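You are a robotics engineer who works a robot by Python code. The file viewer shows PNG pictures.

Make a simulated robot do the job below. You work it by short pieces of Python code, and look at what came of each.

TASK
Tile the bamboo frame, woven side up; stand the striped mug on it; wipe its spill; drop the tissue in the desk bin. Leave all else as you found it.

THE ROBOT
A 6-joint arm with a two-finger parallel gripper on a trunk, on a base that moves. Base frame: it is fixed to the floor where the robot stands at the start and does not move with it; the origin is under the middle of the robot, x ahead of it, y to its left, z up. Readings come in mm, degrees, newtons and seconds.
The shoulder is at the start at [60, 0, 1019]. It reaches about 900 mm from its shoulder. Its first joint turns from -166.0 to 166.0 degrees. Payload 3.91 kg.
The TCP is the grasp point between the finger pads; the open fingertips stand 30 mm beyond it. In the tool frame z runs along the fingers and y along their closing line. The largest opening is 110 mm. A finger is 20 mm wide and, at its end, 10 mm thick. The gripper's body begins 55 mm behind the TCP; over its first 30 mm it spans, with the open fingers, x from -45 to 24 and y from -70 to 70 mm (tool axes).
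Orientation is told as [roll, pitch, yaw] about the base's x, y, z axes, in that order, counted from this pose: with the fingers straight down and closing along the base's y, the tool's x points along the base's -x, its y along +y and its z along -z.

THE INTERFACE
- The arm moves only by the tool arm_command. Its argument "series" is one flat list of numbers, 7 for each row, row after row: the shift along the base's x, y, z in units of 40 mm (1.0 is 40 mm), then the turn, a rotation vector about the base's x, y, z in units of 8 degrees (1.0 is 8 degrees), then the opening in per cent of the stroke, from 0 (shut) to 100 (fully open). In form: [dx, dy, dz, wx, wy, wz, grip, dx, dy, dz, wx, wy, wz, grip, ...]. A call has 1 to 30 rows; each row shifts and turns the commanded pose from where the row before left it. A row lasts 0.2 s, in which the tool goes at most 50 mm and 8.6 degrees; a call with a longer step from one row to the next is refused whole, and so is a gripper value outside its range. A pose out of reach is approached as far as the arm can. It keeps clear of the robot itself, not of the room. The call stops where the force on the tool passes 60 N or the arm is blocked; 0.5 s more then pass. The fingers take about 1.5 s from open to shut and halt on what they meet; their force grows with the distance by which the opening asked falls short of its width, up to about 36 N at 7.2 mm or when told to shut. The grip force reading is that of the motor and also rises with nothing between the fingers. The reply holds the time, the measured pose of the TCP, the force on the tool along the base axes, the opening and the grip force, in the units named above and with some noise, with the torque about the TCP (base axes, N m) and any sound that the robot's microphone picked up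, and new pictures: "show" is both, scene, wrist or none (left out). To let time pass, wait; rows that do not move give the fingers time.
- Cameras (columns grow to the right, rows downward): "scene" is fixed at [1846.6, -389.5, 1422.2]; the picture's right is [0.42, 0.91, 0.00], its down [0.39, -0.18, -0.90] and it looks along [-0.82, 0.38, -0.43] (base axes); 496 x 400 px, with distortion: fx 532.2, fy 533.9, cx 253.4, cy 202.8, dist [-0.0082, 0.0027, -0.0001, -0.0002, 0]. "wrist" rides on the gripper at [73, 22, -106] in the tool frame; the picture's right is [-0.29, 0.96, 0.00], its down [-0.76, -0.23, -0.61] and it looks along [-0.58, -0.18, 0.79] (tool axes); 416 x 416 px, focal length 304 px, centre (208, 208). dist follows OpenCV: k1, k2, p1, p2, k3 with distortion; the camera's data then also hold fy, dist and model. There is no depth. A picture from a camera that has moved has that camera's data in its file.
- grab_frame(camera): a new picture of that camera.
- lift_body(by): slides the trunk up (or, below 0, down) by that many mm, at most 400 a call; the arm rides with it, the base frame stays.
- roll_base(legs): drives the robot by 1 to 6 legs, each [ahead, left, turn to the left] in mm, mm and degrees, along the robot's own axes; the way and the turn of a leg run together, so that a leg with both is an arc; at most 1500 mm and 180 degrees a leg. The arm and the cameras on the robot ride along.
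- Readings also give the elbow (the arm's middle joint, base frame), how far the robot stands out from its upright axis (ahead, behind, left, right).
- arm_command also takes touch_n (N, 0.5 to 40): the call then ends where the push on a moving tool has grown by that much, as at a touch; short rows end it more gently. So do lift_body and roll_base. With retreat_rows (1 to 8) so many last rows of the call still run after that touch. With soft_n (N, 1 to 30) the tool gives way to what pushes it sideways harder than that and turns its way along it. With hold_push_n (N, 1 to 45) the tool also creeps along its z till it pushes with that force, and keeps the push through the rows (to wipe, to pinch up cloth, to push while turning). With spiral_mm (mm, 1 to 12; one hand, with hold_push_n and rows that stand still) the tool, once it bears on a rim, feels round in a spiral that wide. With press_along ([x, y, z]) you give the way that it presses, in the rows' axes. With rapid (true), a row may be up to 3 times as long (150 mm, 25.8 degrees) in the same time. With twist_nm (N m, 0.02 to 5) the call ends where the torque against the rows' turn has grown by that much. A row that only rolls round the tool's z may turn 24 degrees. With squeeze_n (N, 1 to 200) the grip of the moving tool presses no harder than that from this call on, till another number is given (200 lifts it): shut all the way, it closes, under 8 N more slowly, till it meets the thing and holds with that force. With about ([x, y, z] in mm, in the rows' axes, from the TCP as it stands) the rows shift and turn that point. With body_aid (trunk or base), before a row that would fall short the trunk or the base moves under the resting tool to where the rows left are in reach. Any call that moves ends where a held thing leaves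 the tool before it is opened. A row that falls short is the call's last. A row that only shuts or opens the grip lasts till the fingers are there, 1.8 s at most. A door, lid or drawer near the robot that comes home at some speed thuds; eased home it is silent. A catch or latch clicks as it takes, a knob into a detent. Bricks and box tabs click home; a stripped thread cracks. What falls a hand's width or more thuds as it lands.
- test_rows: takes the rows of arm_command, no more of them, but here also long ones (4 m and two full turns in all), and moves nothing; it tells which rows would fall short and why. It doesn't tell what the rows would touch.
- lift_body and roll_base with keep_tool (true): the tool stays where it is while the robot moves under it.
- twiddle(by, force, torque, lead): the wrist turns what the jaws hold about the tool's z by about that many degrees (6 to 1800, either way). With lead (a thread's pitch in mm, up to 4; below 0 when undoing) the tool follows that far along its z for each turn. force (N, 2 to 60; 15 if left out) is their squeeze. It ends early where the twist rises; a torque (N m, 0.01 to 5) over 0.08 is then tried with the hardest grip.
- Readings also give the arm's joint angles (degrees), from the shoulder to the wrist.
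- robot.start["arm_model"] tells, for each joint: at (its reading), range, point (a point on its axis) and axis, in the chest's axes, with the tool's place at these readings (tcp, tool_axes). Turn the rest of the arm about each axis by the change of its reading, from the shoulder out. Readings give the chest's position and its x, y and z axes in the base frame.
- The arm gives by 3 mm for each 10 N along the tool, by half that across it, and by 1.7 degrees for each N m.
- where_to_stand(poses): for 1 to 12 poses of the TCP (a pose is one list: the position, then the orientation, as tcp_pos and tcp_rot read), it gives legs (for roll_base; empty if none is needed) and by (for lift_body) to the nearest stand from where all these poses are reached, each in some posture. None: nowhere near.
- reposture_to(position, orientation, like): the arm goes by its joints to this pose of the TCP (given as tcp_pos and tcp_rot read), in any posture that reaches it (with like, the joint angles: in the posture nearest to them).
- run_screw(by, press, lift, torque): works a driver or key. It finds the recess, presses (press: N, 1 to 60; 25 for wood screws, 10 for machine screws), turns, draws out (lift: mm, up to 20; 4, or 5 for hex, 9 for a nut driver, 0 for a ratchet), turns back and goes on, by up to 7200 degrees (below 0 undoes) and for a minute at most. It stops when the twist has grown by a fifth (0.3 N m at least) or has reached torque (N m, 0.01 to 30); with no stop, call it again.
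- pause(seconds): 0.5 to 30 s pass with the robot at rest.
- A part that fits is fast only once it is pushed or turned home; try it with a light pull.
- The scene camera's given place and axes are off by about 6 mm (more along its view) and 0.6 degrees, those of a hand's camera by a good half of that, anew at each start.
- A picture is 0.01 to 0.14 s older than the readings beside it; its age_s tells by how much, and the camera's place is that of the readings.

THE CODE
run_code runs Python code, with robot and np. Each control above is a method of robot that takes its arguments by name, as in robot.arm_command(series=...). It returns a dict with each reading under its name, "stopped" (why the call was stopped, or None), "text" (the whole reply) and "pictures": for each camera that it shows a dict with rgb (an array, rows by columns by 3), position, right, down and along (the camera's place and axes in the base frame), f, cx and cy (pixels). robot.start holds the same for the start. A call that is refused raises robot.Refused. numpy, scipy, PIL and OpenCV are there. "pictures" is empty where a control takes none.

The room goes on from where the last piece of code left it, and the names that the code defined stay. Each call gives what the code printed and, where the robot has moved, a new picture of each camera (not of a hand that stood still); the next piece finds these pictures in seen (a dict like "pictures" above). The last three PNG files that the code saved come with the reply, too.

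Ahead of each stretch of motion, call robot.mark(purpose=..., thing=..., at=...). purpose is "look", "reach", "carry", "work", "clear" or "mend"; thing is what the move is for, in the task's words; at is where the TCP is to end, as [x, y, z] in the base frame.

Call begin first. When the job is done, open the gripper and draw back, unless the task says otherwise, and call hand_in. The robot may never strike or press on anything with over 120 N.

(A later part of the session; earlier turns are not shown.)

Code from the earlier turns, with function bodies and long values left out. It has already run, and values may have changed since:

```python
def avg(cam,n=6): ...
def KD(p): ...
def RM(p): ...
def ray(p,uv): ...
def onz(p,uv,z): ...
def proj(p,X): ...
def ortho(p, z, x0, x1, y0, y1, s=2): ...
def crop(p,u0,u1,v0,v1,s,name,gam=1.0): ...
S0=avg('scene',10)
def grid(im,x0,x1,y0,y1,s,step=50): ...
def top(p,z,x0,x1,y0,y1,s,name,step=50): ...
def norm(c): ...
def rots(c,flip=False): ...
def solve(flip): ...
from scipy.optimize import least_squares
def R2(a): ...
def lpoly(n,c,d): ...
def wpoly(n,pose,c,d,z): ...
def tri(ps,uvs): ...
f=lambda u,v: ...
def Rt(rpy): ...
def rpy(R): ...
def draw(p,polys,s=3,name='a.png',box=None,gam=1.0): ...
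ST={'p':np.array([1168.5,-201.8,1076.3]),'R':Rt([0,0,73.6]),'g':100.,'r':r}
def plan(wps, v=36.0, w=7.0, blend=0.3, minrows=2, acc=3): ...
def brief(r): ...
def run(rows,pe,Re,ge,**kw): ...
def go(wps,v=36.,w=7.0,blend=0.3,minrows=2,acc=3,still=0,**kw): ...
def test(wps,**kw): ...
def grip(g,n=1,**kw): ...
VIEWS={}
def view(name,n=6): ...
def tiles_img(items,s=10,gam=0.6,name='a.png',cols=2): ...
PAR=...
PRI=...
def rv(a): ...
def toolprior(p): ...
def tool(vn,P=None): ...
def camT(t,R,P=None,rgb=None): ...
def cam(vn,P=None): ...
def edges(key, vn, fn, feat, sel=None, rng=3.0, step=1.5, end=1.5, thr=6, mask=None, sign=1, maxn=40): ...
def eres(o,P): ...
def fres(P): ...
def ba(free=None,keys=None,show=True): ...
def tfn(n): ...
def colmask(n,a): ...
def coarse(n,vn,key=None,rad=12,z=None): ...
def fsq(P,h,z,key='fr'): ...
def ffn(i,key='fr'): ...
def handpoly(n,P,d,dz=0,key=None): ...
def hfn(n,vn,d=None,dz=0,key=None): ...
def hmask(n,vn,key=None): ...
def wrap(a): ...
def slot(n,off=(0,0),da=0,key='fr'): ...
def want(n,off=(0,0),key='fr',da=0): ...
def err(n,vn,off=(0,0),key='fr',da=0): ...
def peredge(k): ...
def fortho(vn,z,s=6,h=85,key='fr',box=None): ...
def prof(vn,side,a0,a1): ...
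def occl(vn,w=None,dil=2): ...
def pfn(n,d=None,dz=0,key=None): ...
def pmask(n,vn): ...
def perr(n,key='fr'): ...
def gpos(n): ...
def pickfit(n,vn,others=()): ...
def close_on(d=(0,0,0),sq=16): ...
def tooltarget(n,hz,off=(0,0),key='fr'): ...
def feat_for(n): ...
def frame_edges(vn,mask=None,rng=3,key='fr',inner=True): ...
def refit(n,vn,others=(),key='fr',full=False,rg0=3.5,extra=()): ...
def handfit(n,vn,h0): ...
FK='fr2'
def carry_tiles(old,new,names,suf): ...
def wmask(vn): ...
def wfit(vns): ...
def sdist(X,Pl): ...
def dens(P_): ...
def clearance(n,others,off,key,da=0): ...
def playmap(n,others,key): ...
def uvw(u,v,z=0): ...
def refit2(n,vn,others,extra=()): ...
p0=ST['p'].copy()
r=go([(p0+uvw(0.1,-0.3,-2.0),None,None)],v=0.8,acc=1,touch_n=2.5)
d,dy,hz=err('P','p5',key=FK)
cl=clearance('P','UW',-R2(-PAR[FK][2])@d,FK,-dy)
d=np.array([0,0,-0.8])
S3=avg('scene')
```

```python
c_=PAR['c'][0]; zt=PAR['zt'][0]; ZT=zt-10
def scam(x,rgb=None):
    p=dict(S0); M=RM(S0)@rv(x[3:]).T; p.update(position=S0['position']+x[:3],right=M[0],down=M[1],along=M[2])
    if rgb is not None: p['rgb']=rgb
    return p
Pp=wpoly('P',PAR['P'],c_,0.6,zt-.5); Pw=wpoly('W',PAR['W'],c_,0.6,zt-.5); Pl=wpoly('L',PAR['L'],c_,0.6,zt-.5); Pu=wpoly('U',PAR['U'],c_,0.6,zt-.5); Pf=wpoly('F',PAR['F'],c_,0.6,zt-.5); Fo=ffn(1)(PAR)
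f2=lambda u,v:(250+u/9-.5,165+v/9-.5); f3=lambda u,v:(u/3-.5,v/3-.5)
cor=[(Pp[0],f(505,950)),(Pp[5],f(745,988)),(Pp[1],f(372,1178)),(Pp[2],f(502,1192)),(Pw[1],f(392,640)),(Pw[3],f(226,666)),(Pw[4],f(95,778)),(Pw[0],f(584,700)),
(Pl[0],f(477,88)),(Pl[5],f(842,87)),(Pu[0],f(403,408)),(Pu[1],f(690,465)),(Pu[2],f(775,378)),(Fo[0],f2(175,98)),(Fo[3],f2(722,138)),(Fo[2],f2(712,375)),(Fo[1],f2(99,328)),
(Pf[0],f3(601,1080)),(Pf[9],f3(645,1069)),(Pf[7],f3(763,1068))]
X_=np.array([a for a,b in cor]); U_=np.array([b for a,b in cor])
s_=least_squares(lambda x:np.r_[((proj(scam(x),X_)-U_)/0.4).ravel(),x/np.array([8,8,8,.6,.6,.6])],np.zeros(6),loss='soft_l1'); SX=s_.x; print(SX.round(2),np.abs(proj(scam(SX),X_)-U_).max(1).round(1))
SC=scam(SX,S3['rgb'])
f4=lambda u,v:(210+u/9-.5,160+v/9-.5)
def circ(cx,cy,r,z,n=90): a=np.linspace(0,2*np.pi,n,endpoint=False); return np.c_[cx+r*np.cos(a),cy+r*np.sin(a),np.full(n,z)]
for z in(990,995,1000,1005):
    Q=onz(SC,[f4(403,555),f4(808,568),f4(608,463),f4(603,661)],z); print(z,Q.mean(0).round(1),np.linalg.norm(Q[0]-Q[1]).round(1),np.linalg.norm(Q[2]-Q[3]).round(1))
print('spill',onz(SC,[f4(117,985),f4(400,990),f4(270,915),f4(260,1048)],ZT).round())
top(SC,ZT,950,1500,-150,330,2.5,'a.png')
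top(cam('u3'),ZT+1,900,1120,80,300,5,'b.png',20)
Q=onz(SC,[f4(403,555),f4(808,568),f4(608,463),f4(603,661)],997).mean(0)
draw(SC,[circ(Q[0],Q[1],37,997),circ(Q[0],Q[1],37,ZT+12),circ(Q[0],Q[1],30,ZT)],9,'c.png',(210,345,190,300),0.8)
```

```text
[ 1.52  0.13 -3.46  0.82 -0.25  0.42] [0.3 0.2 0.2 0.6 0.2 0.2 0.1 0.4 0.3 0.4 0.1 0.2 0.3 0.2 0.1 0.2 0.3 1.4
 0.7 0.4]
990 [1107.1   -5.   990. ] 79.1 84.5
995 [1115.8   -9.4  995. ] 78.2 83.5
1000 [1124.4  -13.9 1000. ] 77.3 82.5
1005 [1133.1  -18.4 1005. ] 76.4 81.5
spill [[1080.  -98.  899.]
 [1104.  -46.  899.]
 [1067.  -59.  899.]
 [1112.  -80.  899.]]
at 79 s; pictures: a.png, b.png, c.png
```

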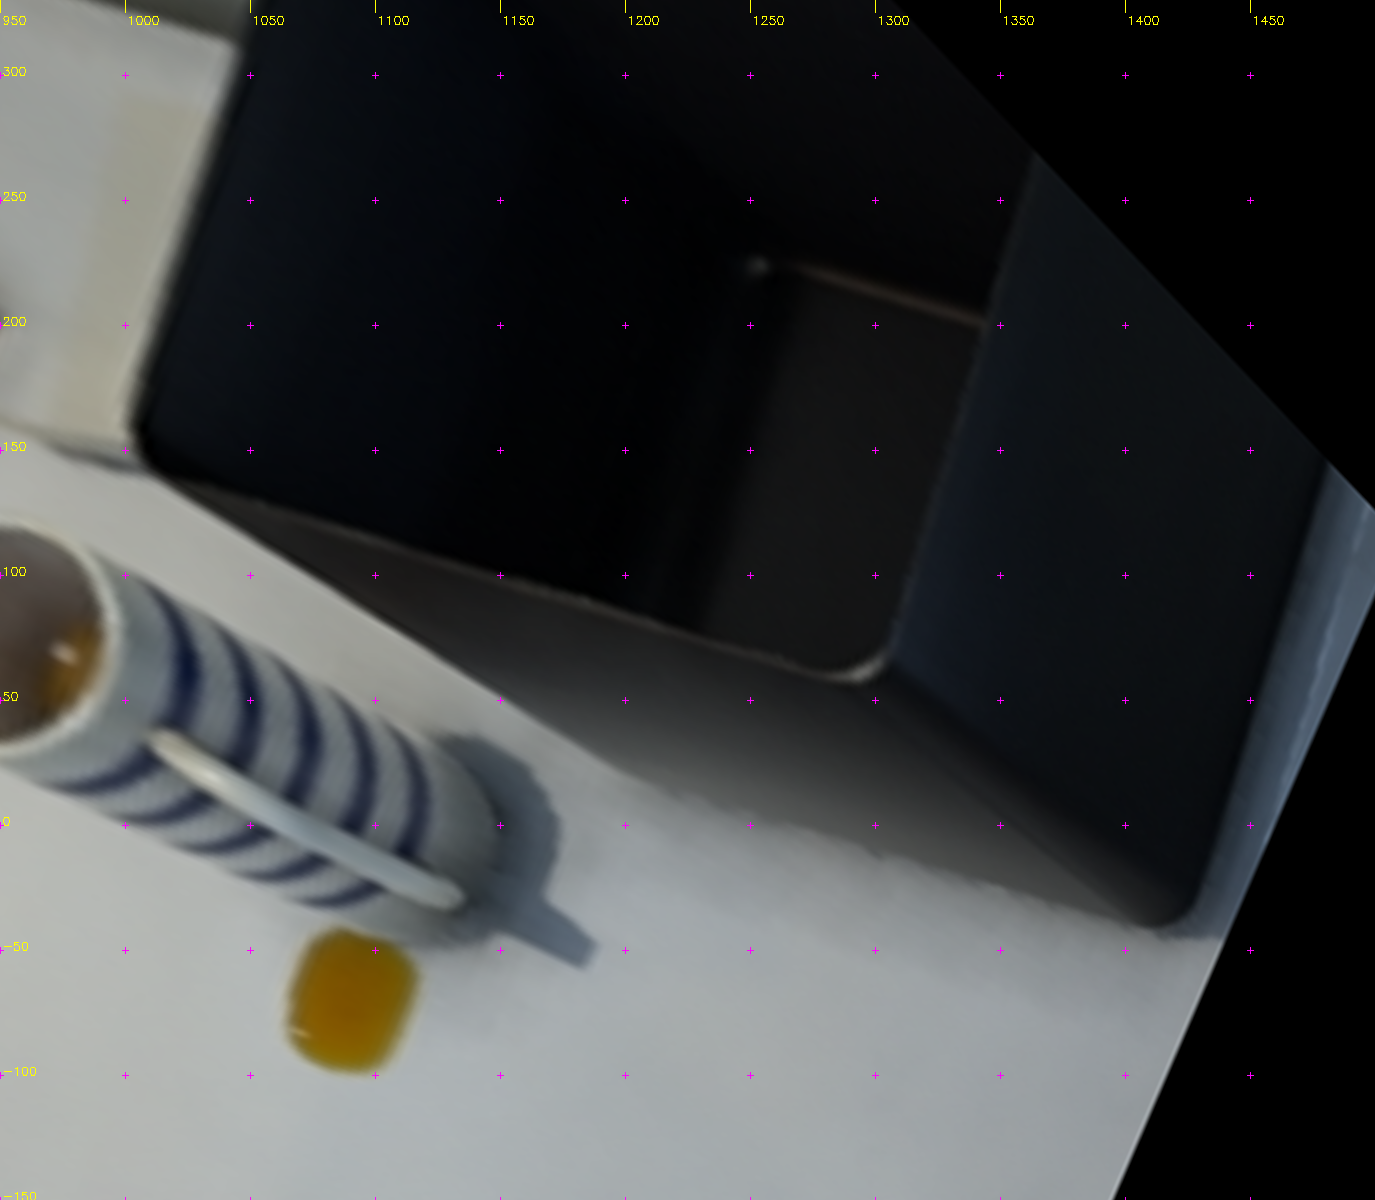

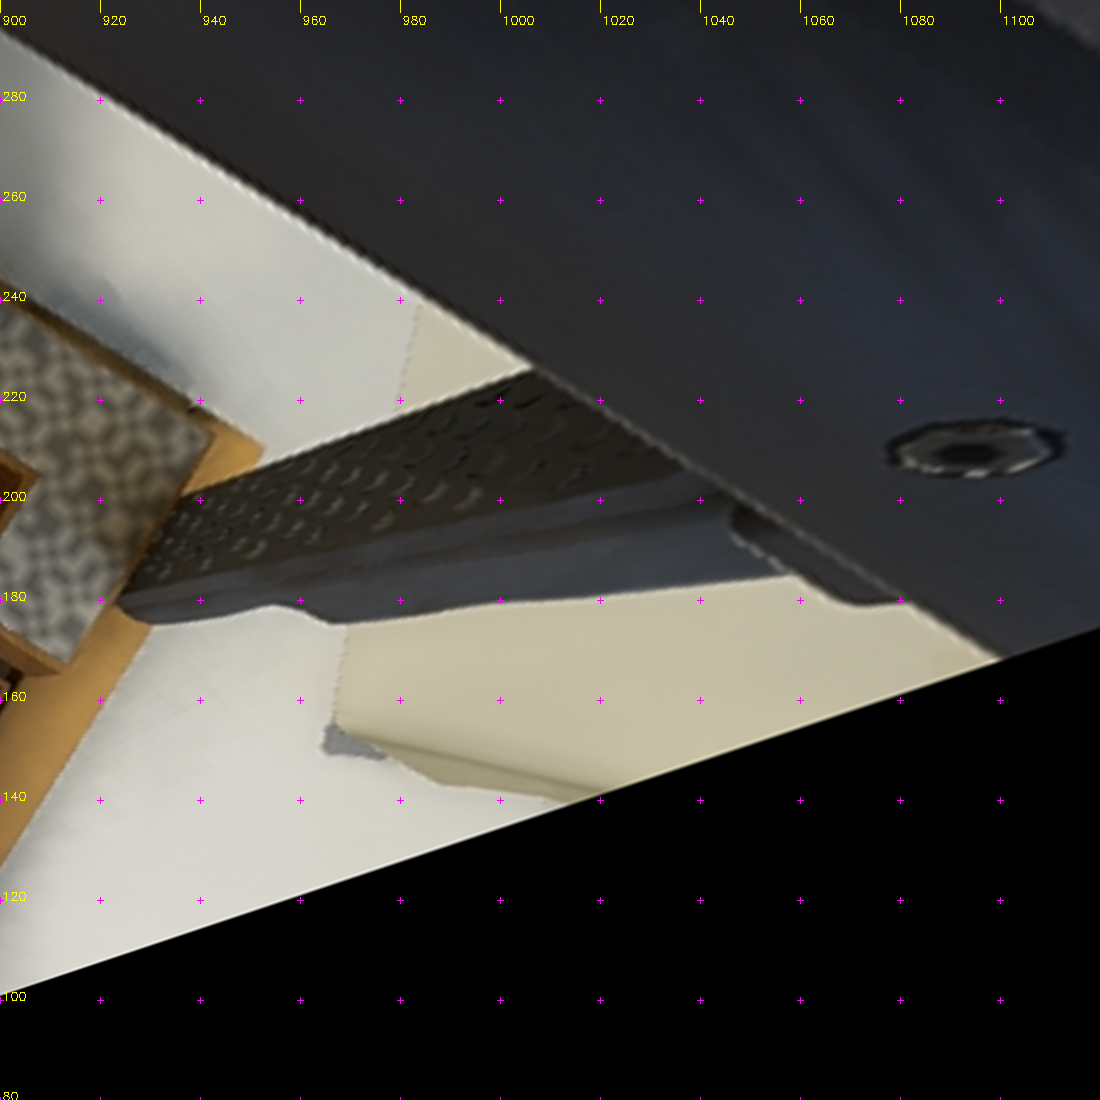

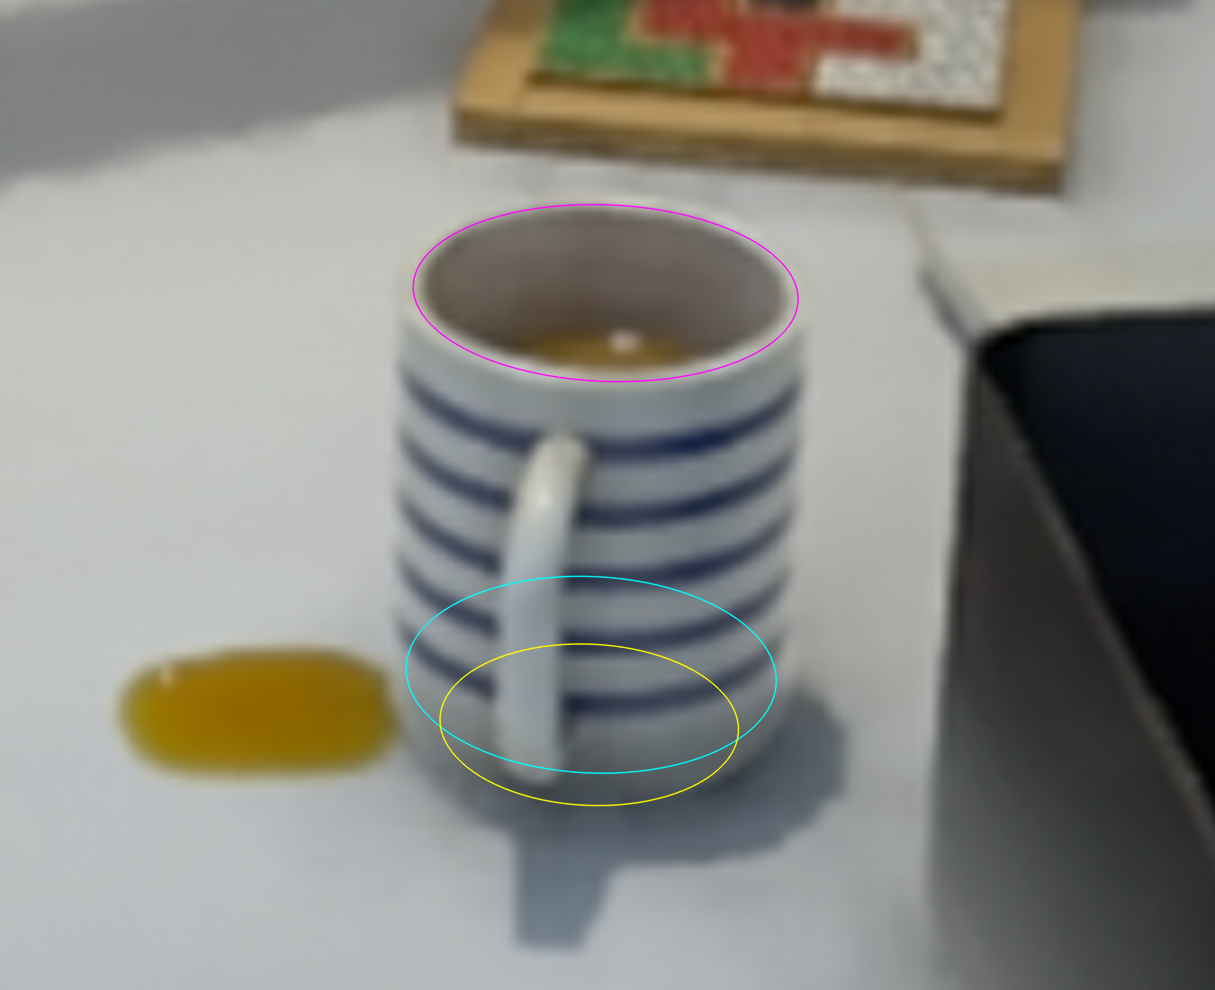

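```python
p0=ST['p'].copy()
wp=[(p0+[0,0,45],None,None),([990,95,1065],[0,0,-24],100),([1118,-8,1056],[0,0,-18],100)]
test(wp)
robot.mark(purpose='reach',thing='striped mug',at=[1116,-10,966])
go(wp,v=36)
view('m1'); C=cam('m1')
top(C,996,1040,1240,-90,90,5,'a.png',10); crop(C,0,416,0,300,3,'b.png')
```

```text
15 every row is in reach
{'stopped': None, 'time_s': 83.2, 'tcp_pos': [1115.8, -11.7, 1057.2], 'tcp_rot': [0.0, -0.1, -18.2], 'wrist_force': [0.4, -0.2, -0.3], 'moment': [0.0, 0.04, 0.03], 'width': 109.3, 'finger_force': 0.1, 'joint angles': [18.8, 33.2, 0.0, 65.0, -0.1, 81.8, 73.0], "joints allow a turn about the tool's z of": [100.0, -240.0], 'chest position': [808.4, -479.3, 1018.3]}
   cmd [1118.   -8. 1056.] [  0.   0. -18.]
at 83 s; pictures: scene, wrist, a.png, b.png
```

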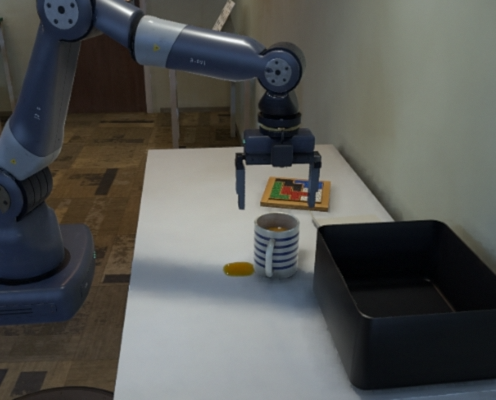

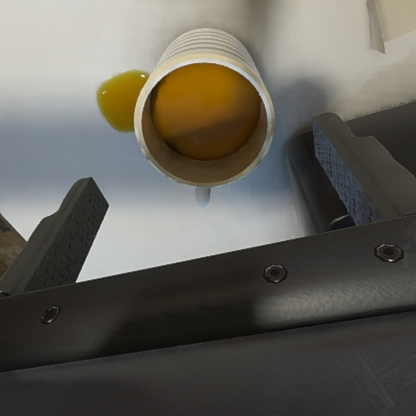

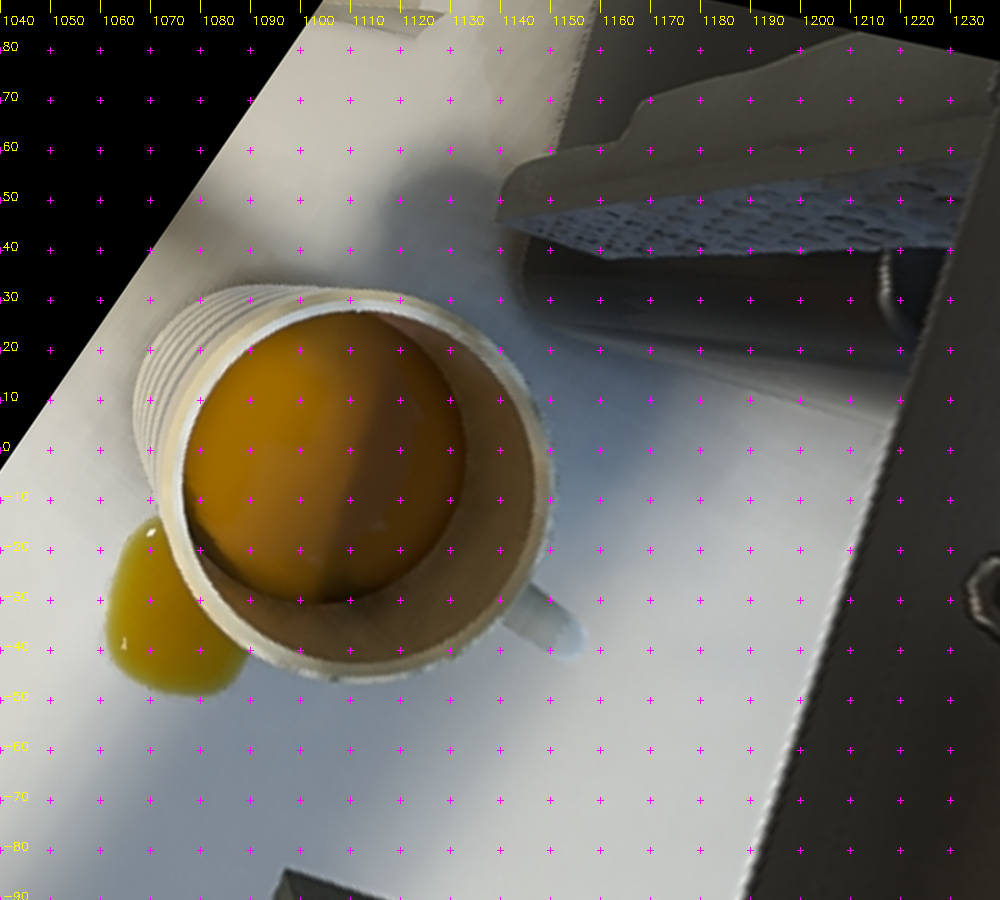

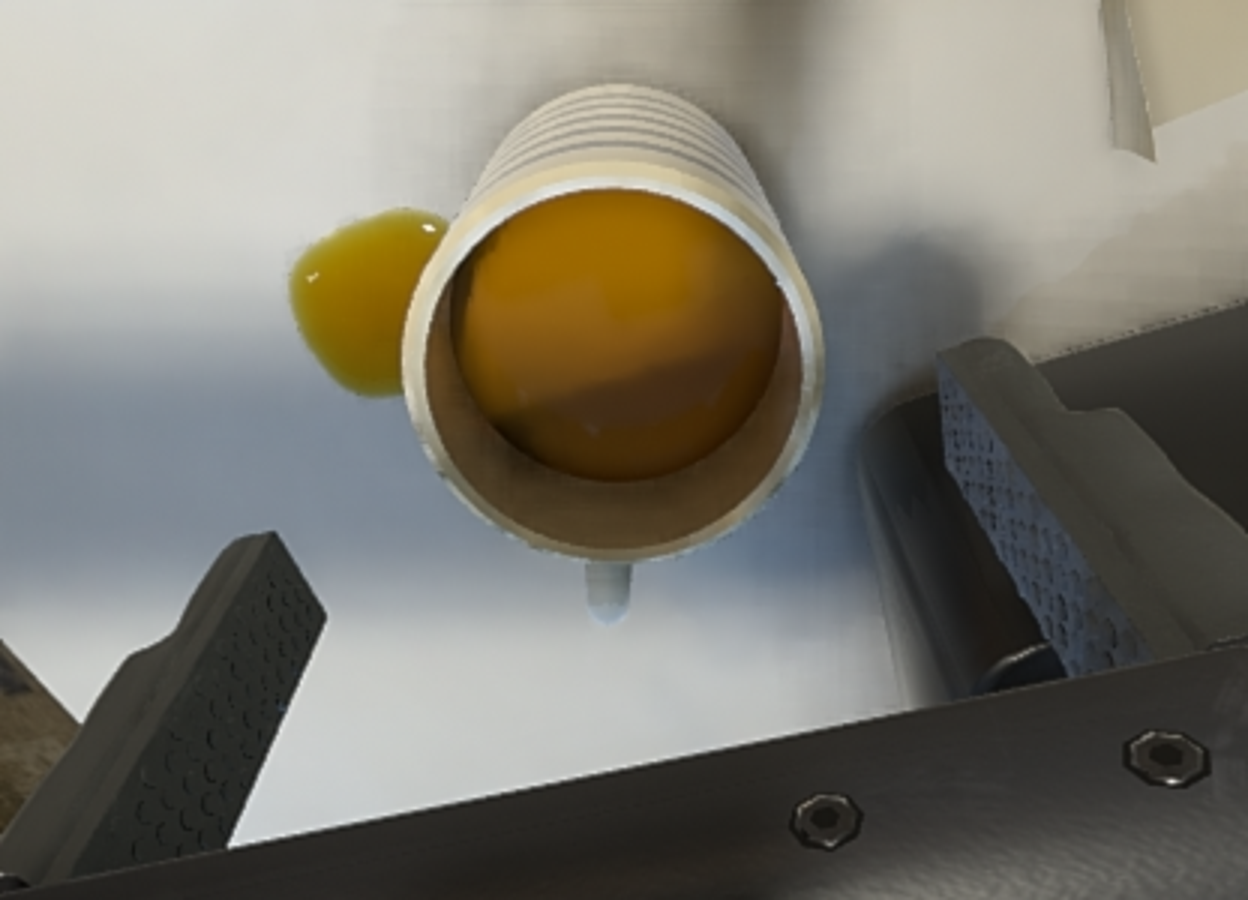

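```python
t,R=tool('m1'); print(t); OFF=t-ST['p']
q=np.array([1113.5,-8.2,965])-OFF
go([([q[0],q[1],1030],None,None),(q,None,97)],v=22)
r=grip(0,squeeze_n=34)
view('m2'); crop(VIEWS['m2'],0,416,0,416,2,'a.png',0.8); crop(avg('scene'),200,360,150,300,7,'b.png',0.8)
```

```text
[1115.25622054  -11.58549405 1057.12098817]
{'stopped': None, 'time_s': 85.0, 'tcp_pos': [1114.7, -6.1, 966.7], 'tcp_rot': [-0.1, -0.1, -18.2], 'wrist_force': [0.5, 0.3, 0.4], 'moment': [0.05, 0.02, 0.0], 'width': 109.3, 'finger_force': 0.1, 'joint angles': [18.4, 38.7, 0.0, 72.7, -0.1, 68.6, 73.4], "joints allow a turn about the tool's z of": [100.0, -240.0], 'chest position': [808.5, -479.2, 1018.3]}
   cmd [1116.24   -4.61  963.88] [  0.   0. -18.]
{'stopped': None, 'time_s': 86.3, 'tcp_pos': [1113.4, -5.9, 966.1], 'tcp_rot': [-0.1, -0.1, -17.8], 'wrist_force': [1.1, -0.7, 1.6], 'mean force': [0.39, 0.17, 0.86], 'moment': [0.01, -0.05, 0.01], 'width': 79.4, 'finger_force': 36.1, 'joint angles': [18.3, 38.7, 0.0, 72.5, -0.1, 68.8, 73.1], "joints allow a turn about the tool's z of": [100.0, -240.0], 'chest position': [808.5, -479.2, 1018.3]}
   cmd [1116.24   -4.61  963.88] [  0.   0. -18.]
at 86 s; pictures: scene, wrist, a.png, b.png
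```

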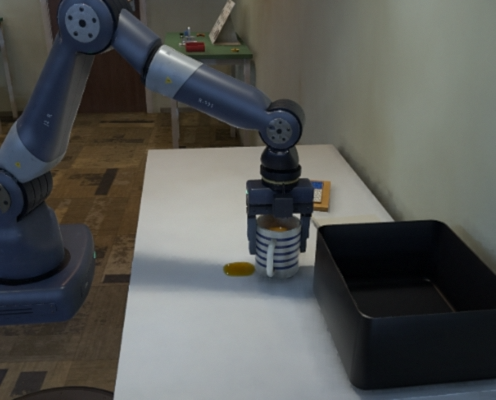

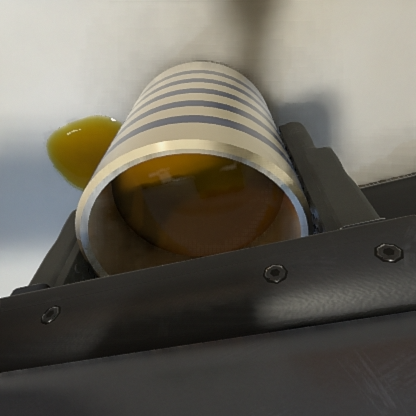

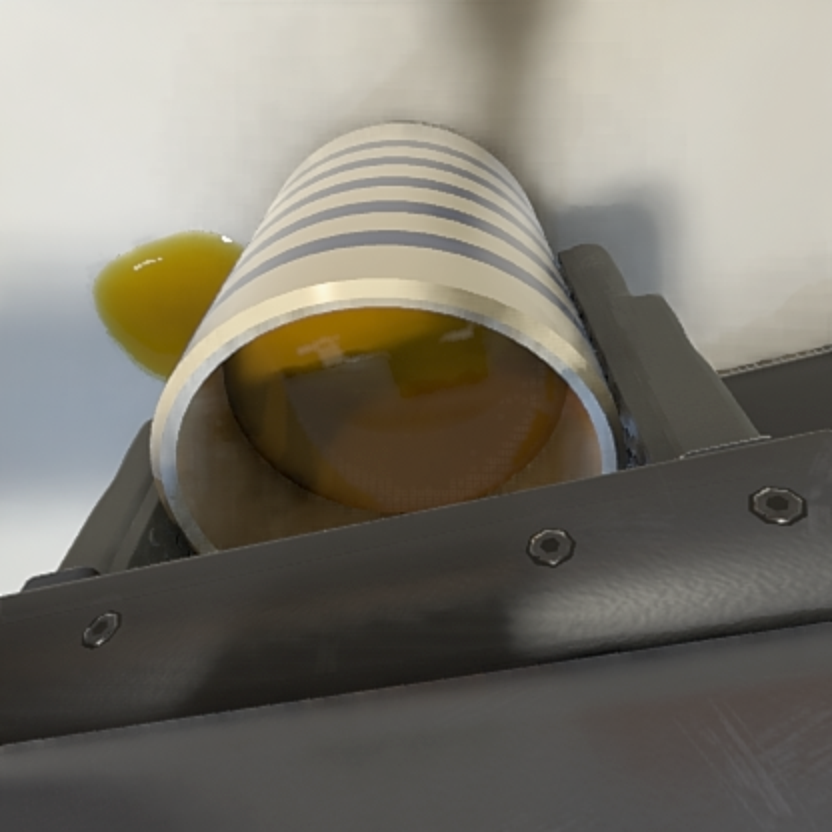

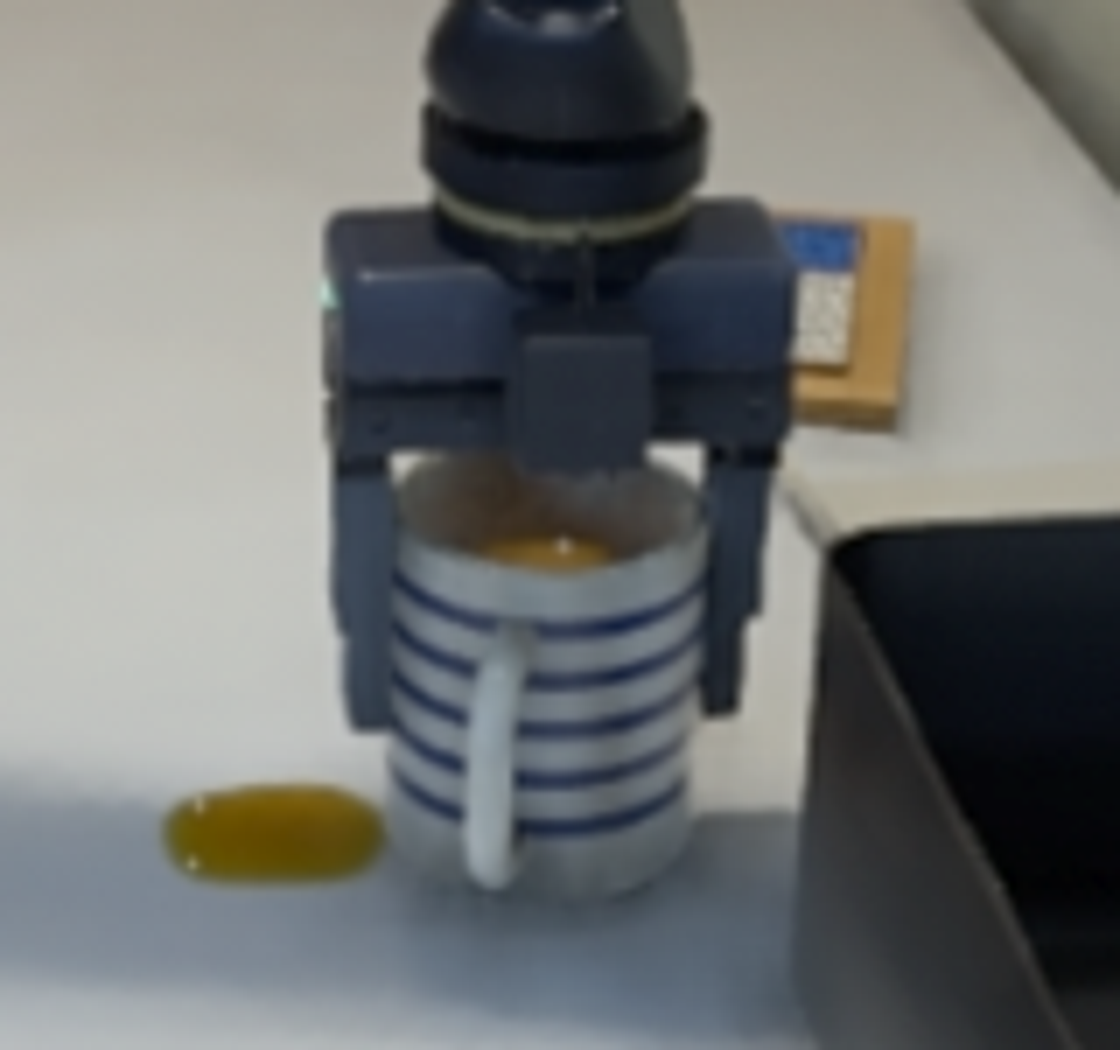

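```python
p0=ST['p'].copy(); q=np.r_[PAR[FK][:2]+[0.7,0.3],990]-np.array([-1.8,-2.1,0.5])
robot.mark(purpose='carry',thing='striped mug',at=[844,182,981])
wp=[(p0+[0,0,56],None,None),([q[0],q[1],1024],None,None),(q,None,None)]
print(len(plan(wp,v=20,acc=5)[0]))
go(wp,v=20,acc=5)
view('m3'); draw(cam('m3'),[ffn(1,FK)(PAR)],2,'a.png',None,0.8); crop(avg('scene'),200,360,120,300,6,'b.png',0.8)
```

```text
26
{'stopped': None, 'time_s': 92.4, 'tcp_pos': [845.8, 182.0, 990.6], 'tcp_rot': [-0.2, -0.1, -17.8], 'wrist_force': [0.8, 0.3, -5.6], 'moment': [0.0, -0.02, -0.01], 'width': 79.4, 'finger_force': 36.4, 'joint angles': [-14.5, 53.0, 0.0, 43.0, -0.1, 84.1, 105.9], "joints allow a turn about the tool's z of": [60.0, -270.0], 'chest position': [808.0, -479.5, 1017.9]}
   cmd [846.28 184.77 989.5 ] [  0.   0. -18.]
at 92 s; pictures: scene, wrist, a.png, b.png
```

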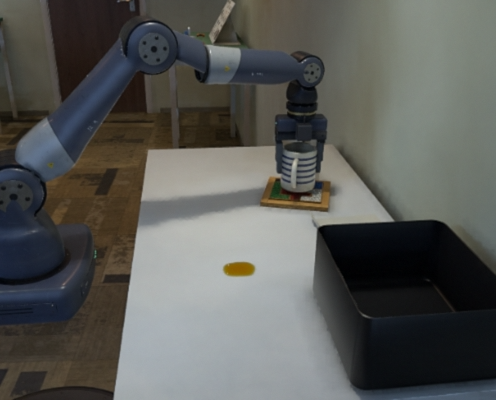

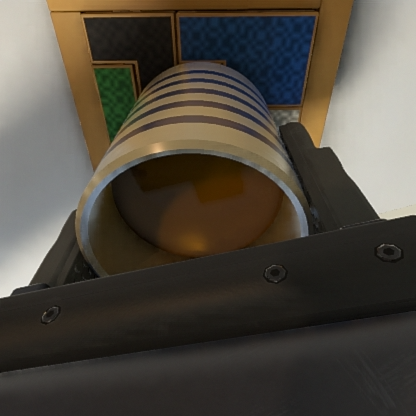

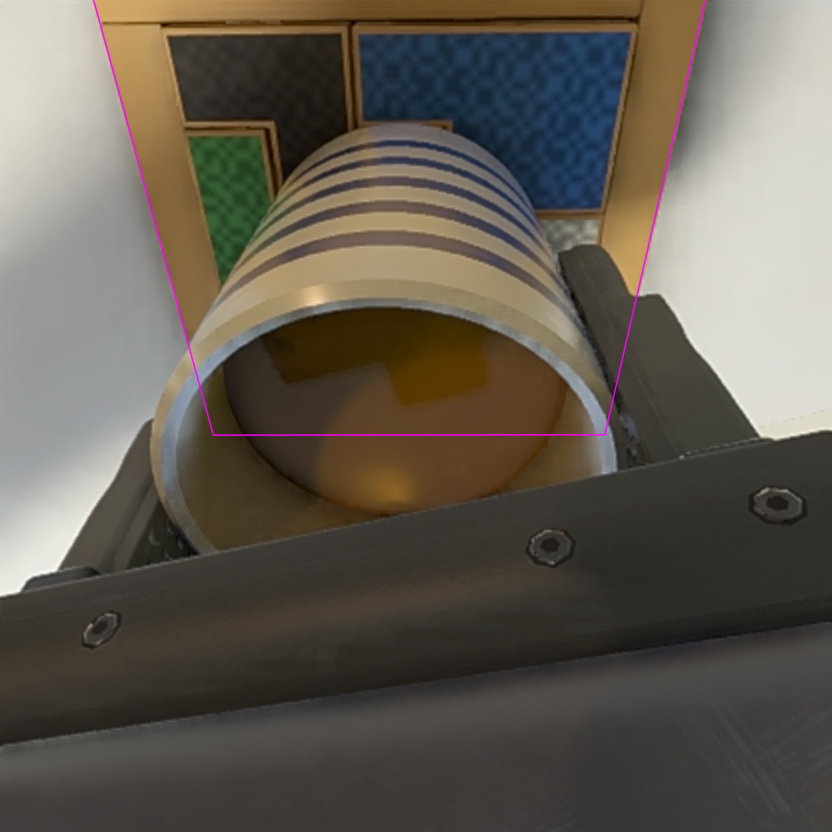

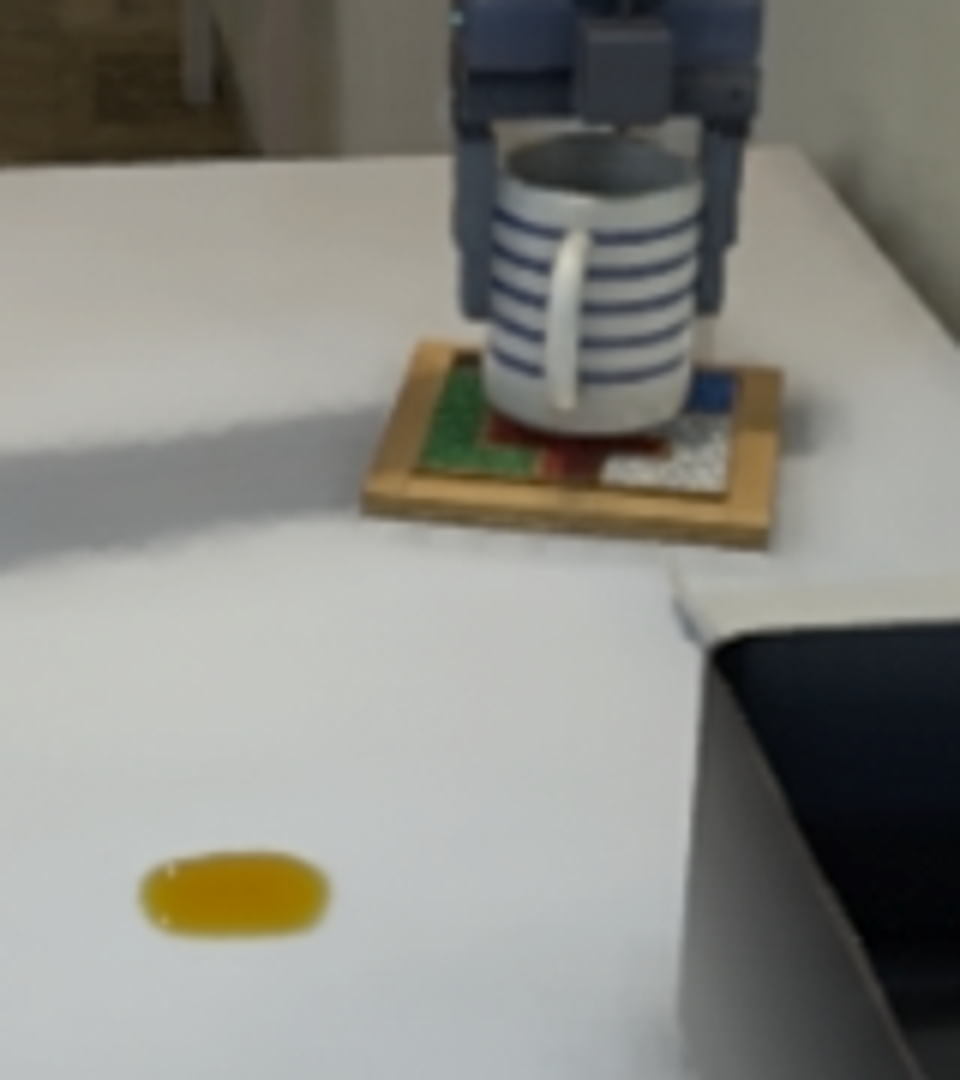

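```python
Rk=ST['R'].copy()
r=go([(ST['p']+[-0.5,0,-14],None,None)],v=1.6,acc=1,touch_n=4.5)
ST['R']=Rk
if r['stopped'] and r['tcp_pos'][2]<984:
    robot.mark(purpose='clear',thing='striped mug',at=[845,182,1075])
    grip(100)
view('m4')
print(onz(cam('m1'),[f3(1152,128),f3(1125,0),f3(1247,90)],ZT+1).round(1), onz(cam('m1'),[f3(1115,148),f3(1098,5)],ZT+20).round(1))
print(tri([cam('u3'),SC],[(75/4-.5,813/4-.5),f4(895,458)]))
```

```text
{'stopped': "stopped in row 8: the force on the tool changed by as much as was asked; the commanded pose now lies on the row's line, as far along as the tool got", 'time_s': 94.5, 'tcp_pos': [845.3, 182.5, 981.7], 'tcp_rot': [0.0, 0.0, -17.6], 'wrist_force': [1.0, -1.3, -2.9], 'moment': [0.03, 0.01, -0.01], 'width': 79.4, 'finger_force': 35.4, 'joint angles': [-14.6, 53.5, 0.0, 43.6, 0.0, 83.0, 105.9], "joints allow a turn about the tool's z of": [60.0, -270.0], 'chest position': [808.0, -479.6, 1017.9], 'stopped in row 8': "the force on the tool changed by as much as was asked; the commanded pose now lies on the row's line, as far along as the tool got"}
   cmd [845.3 182.5 981.7] [  0.    0.  -17.6]
{'stopped': None, 'time_s': 95.3, 'tcp_pos': [845.4, 182.5, 981.7], 'tcp_rot': [-0.1, -0.1, -17.6], 'wrist_force': [-0.8, -0.6, 0.0], 'mean force': [-0.18, -0.3, -0.64], 'moment': [0.04, -0.04, -0.02], 'width': 110.0, 'finger_force': 0.1, 'joint angles': [-14.6, 53.6, 0.0, 43.4, -0.1, 83.1, 105.9], "joints allow a turn about the tool's z of": [60.0, -270.0], 'chest position': [808.0, -479.8, 1018.0]}
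   cmd [845.3 182.5 981.7] [  0.   0. -18.]
[[1163.3  119.3  900.5]
 [1132.6  121.5  900.5]
 [1167.9  140.8  900.5]] [[1154.8  104.8  919.5]
 [1124.6  110.1  919.5]]
(array([967. , 144.4, 921. ]), [[-0.3, -0.5], [0.1, -0.0]])
at 95 s; pictures: scene, wrist
```

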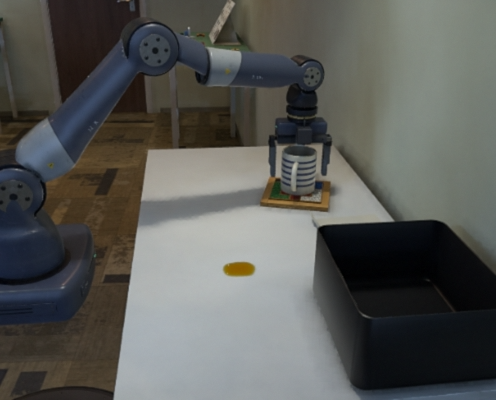

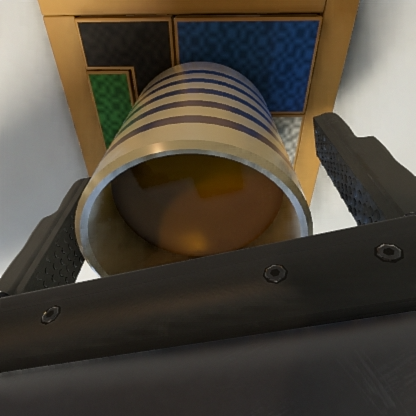

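```python
p0=ST['p'].copy()
wp=[(p0+[0,0,98],None,None),([1055,135,1060],[0,0,-11.5],100)]
test(wp)
robot.mark(purpose='reach',thing='tissue',at=[1062,128,934])
go(wp,v=30,blend=0.2)
view('t1'); C=cam('t1')
top(C,ZT+1,940,1260,40,320,4,'a.png',20); crop(C,0,416,0,300,3,'b.png')
```

```text
11 every row is in reach
{'stopped': None, 'time_s': 98.9, 'tcp_pos': [1056.7, 134.5, 1057.9], 'tcp_rot': [-0.2, -0.2, -11.4], 'wrist_force': [0.1, 0.0, 0.1], 'moment': [-0.02, 0.03, 0.0], 'width': 110.0, 'finger_force': 0.1, 'joint angles': [6.1, 51.2, 0.0, 34.4, -0.2, 94.5, 78.9], "joints allow a turn about the tool's z of": [90.0, -250.0], 'chest position': [808.5, -479.9, 1018.0]}
   cmd [1055.  135. 1060.] [  0.    0.  -11.5]
at 99 s; pictures: scene, wrist, a.png, b.png
```

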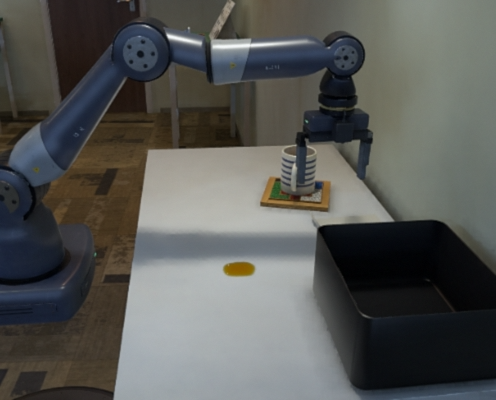

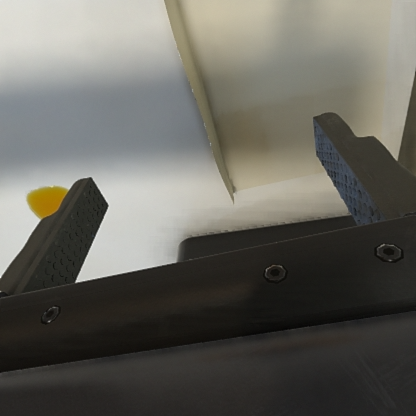

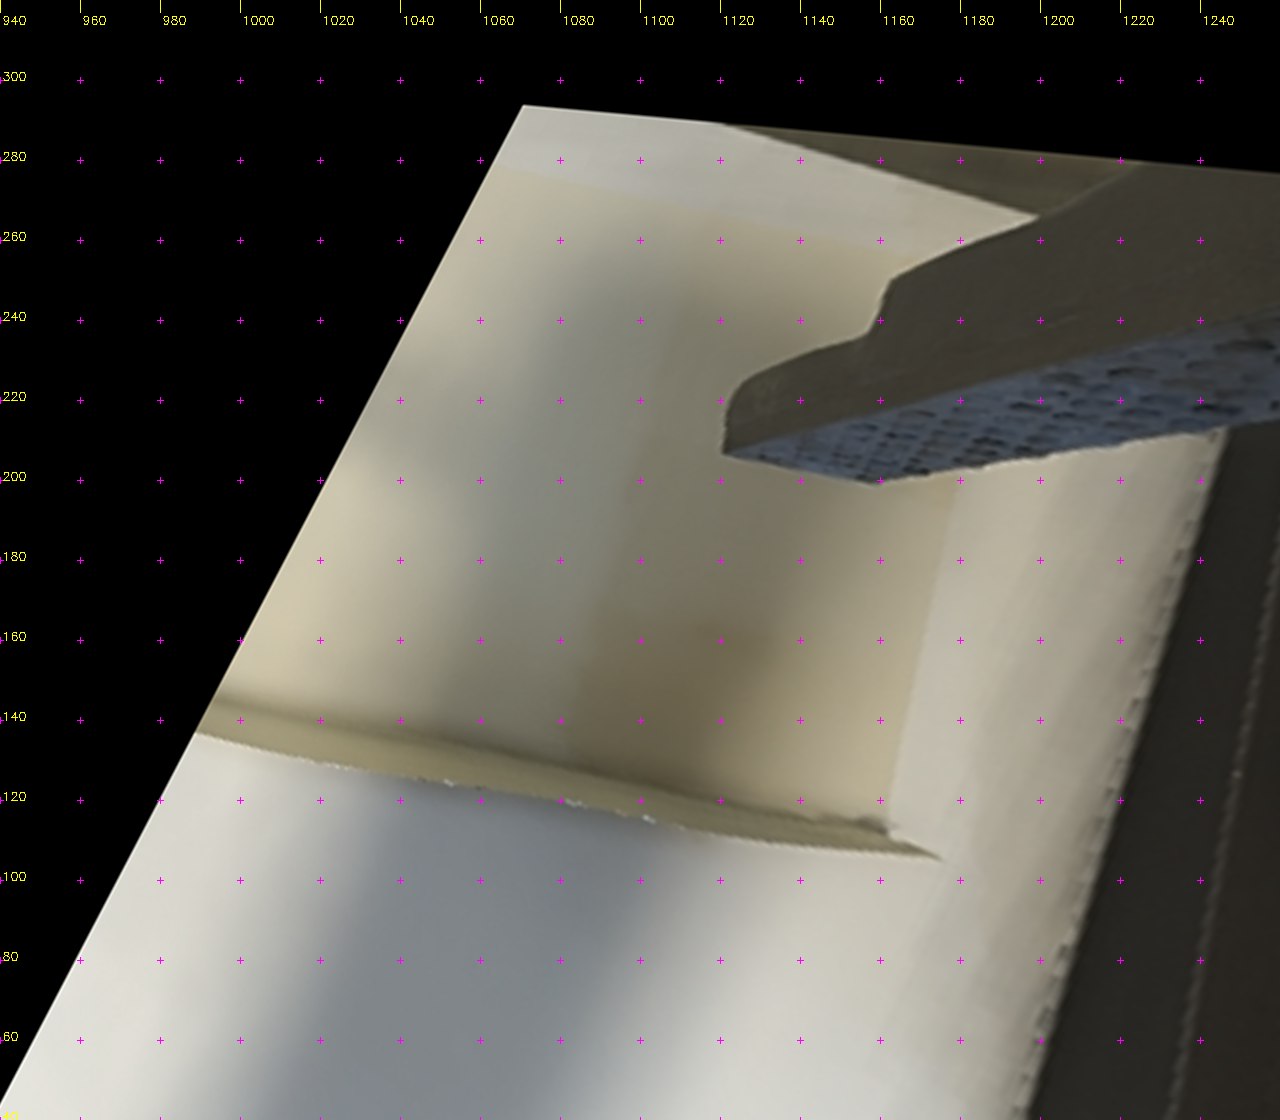

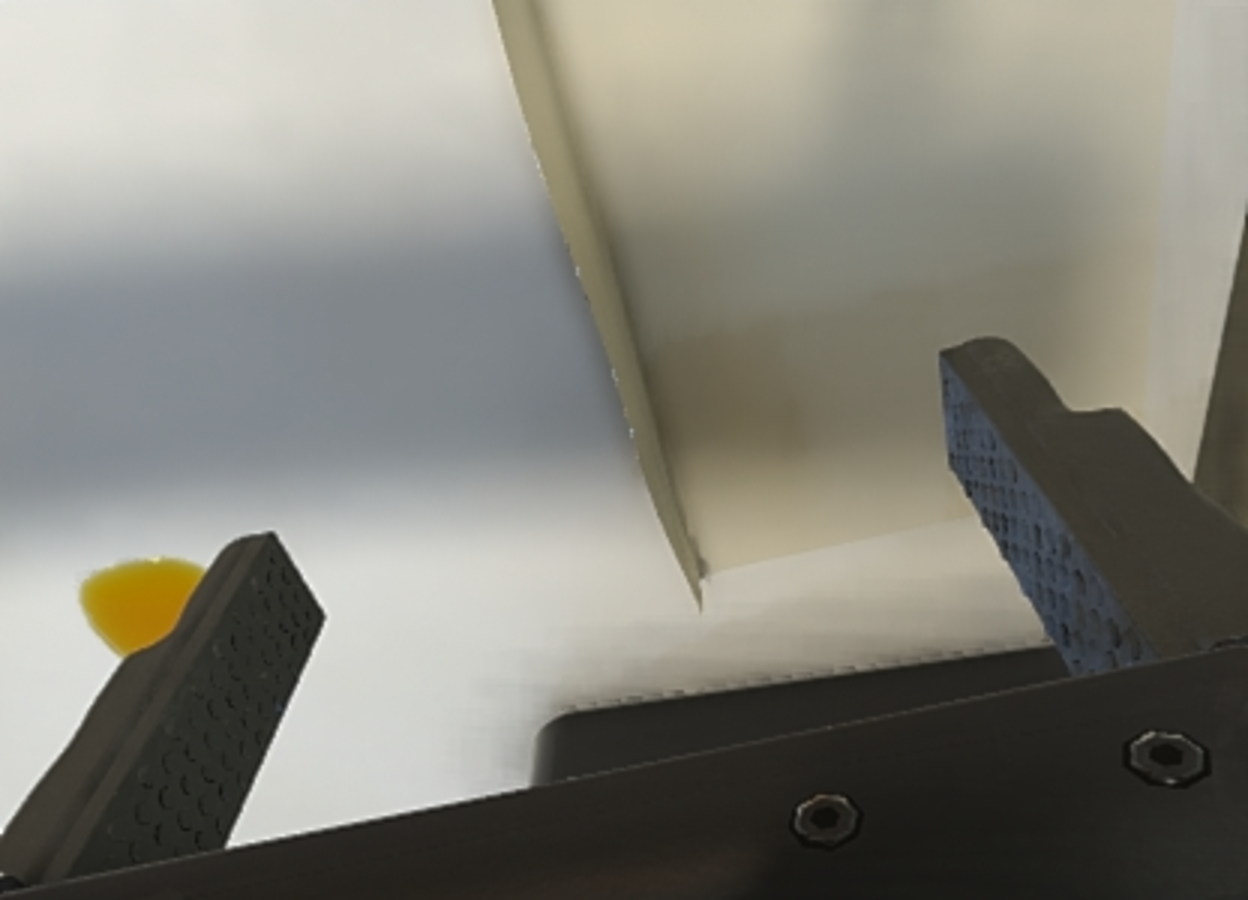

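```python
t,R=tool('t1'); OFF=np.array([0.5,-0.3,-0.8]); print(t-ST['p'])
q=np.array([1063,129,933.5])-OFF
go([([q[0],q[1],985],None,42),(q,None,36)],v=24)
view('t2'); crop(VIEWS['t2'],0,416,0,300,3,'a.png',0.8)
print(tool('t2')[0])
r=grip(0,squeeze_n=30)
view('t3'); crop(VIEWS['t3'],0,416,0,300,3,'b.png',0.8)
```

```text
[ 0.89506726 -0.49216884 -1.60810349]
{'stopped': None, 'time_s': 101.0, 'tcp_pos': [1061.0, 128.9, 934.5], 'tcp_rot': [-0.2, 0.1, -11.4], 'wrist_force': [0.1, 0.0, -0.4], 'moment': [-0.04, -0.03, 0.0], 'width': 39.8, 'finger_force': 0.0, 'joint angles': [6.8, 54.7, 0.0, 49.6, 0.1, 75.7, 78.1], "joints allow a turn about the tool's z of": [90.0, -250.0], 'chest position': [808.9, -478.0, 1018.9]}
   cmd [1062.5  129.3  934.3] [  0.    0.  -11.5]
[1060.90159208  128.48432517  935.71838944]
{'stopped': None, 'time_s': 102.6, 'tcp_pos': [1061.0, 129.3, 934.2], 'tcp_rot': [0.0, -0.1, -11.3], 'wrist_force': [0.3, -0.3, -0.8], 'mean force': [-0.21, 0.11, -0.09], 'moment': [-0.02, -0.03, 0.0], 'width': 1.6, 'finger_force': 36.1, 'joint angles': [6.8, 54.7, 0.0, 49.6, -0.1, 75.6, 78.1], "joints allow a turn about the tool's z of": [90.0, -250.0], 'chest position': [808.8, -478.0, 1018.9]}
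   cmd [1062.5  129.3  934.3] [  0.    0.  -11.5]
at 103 s; pictures: scene, wrist, a.png, b.png
```

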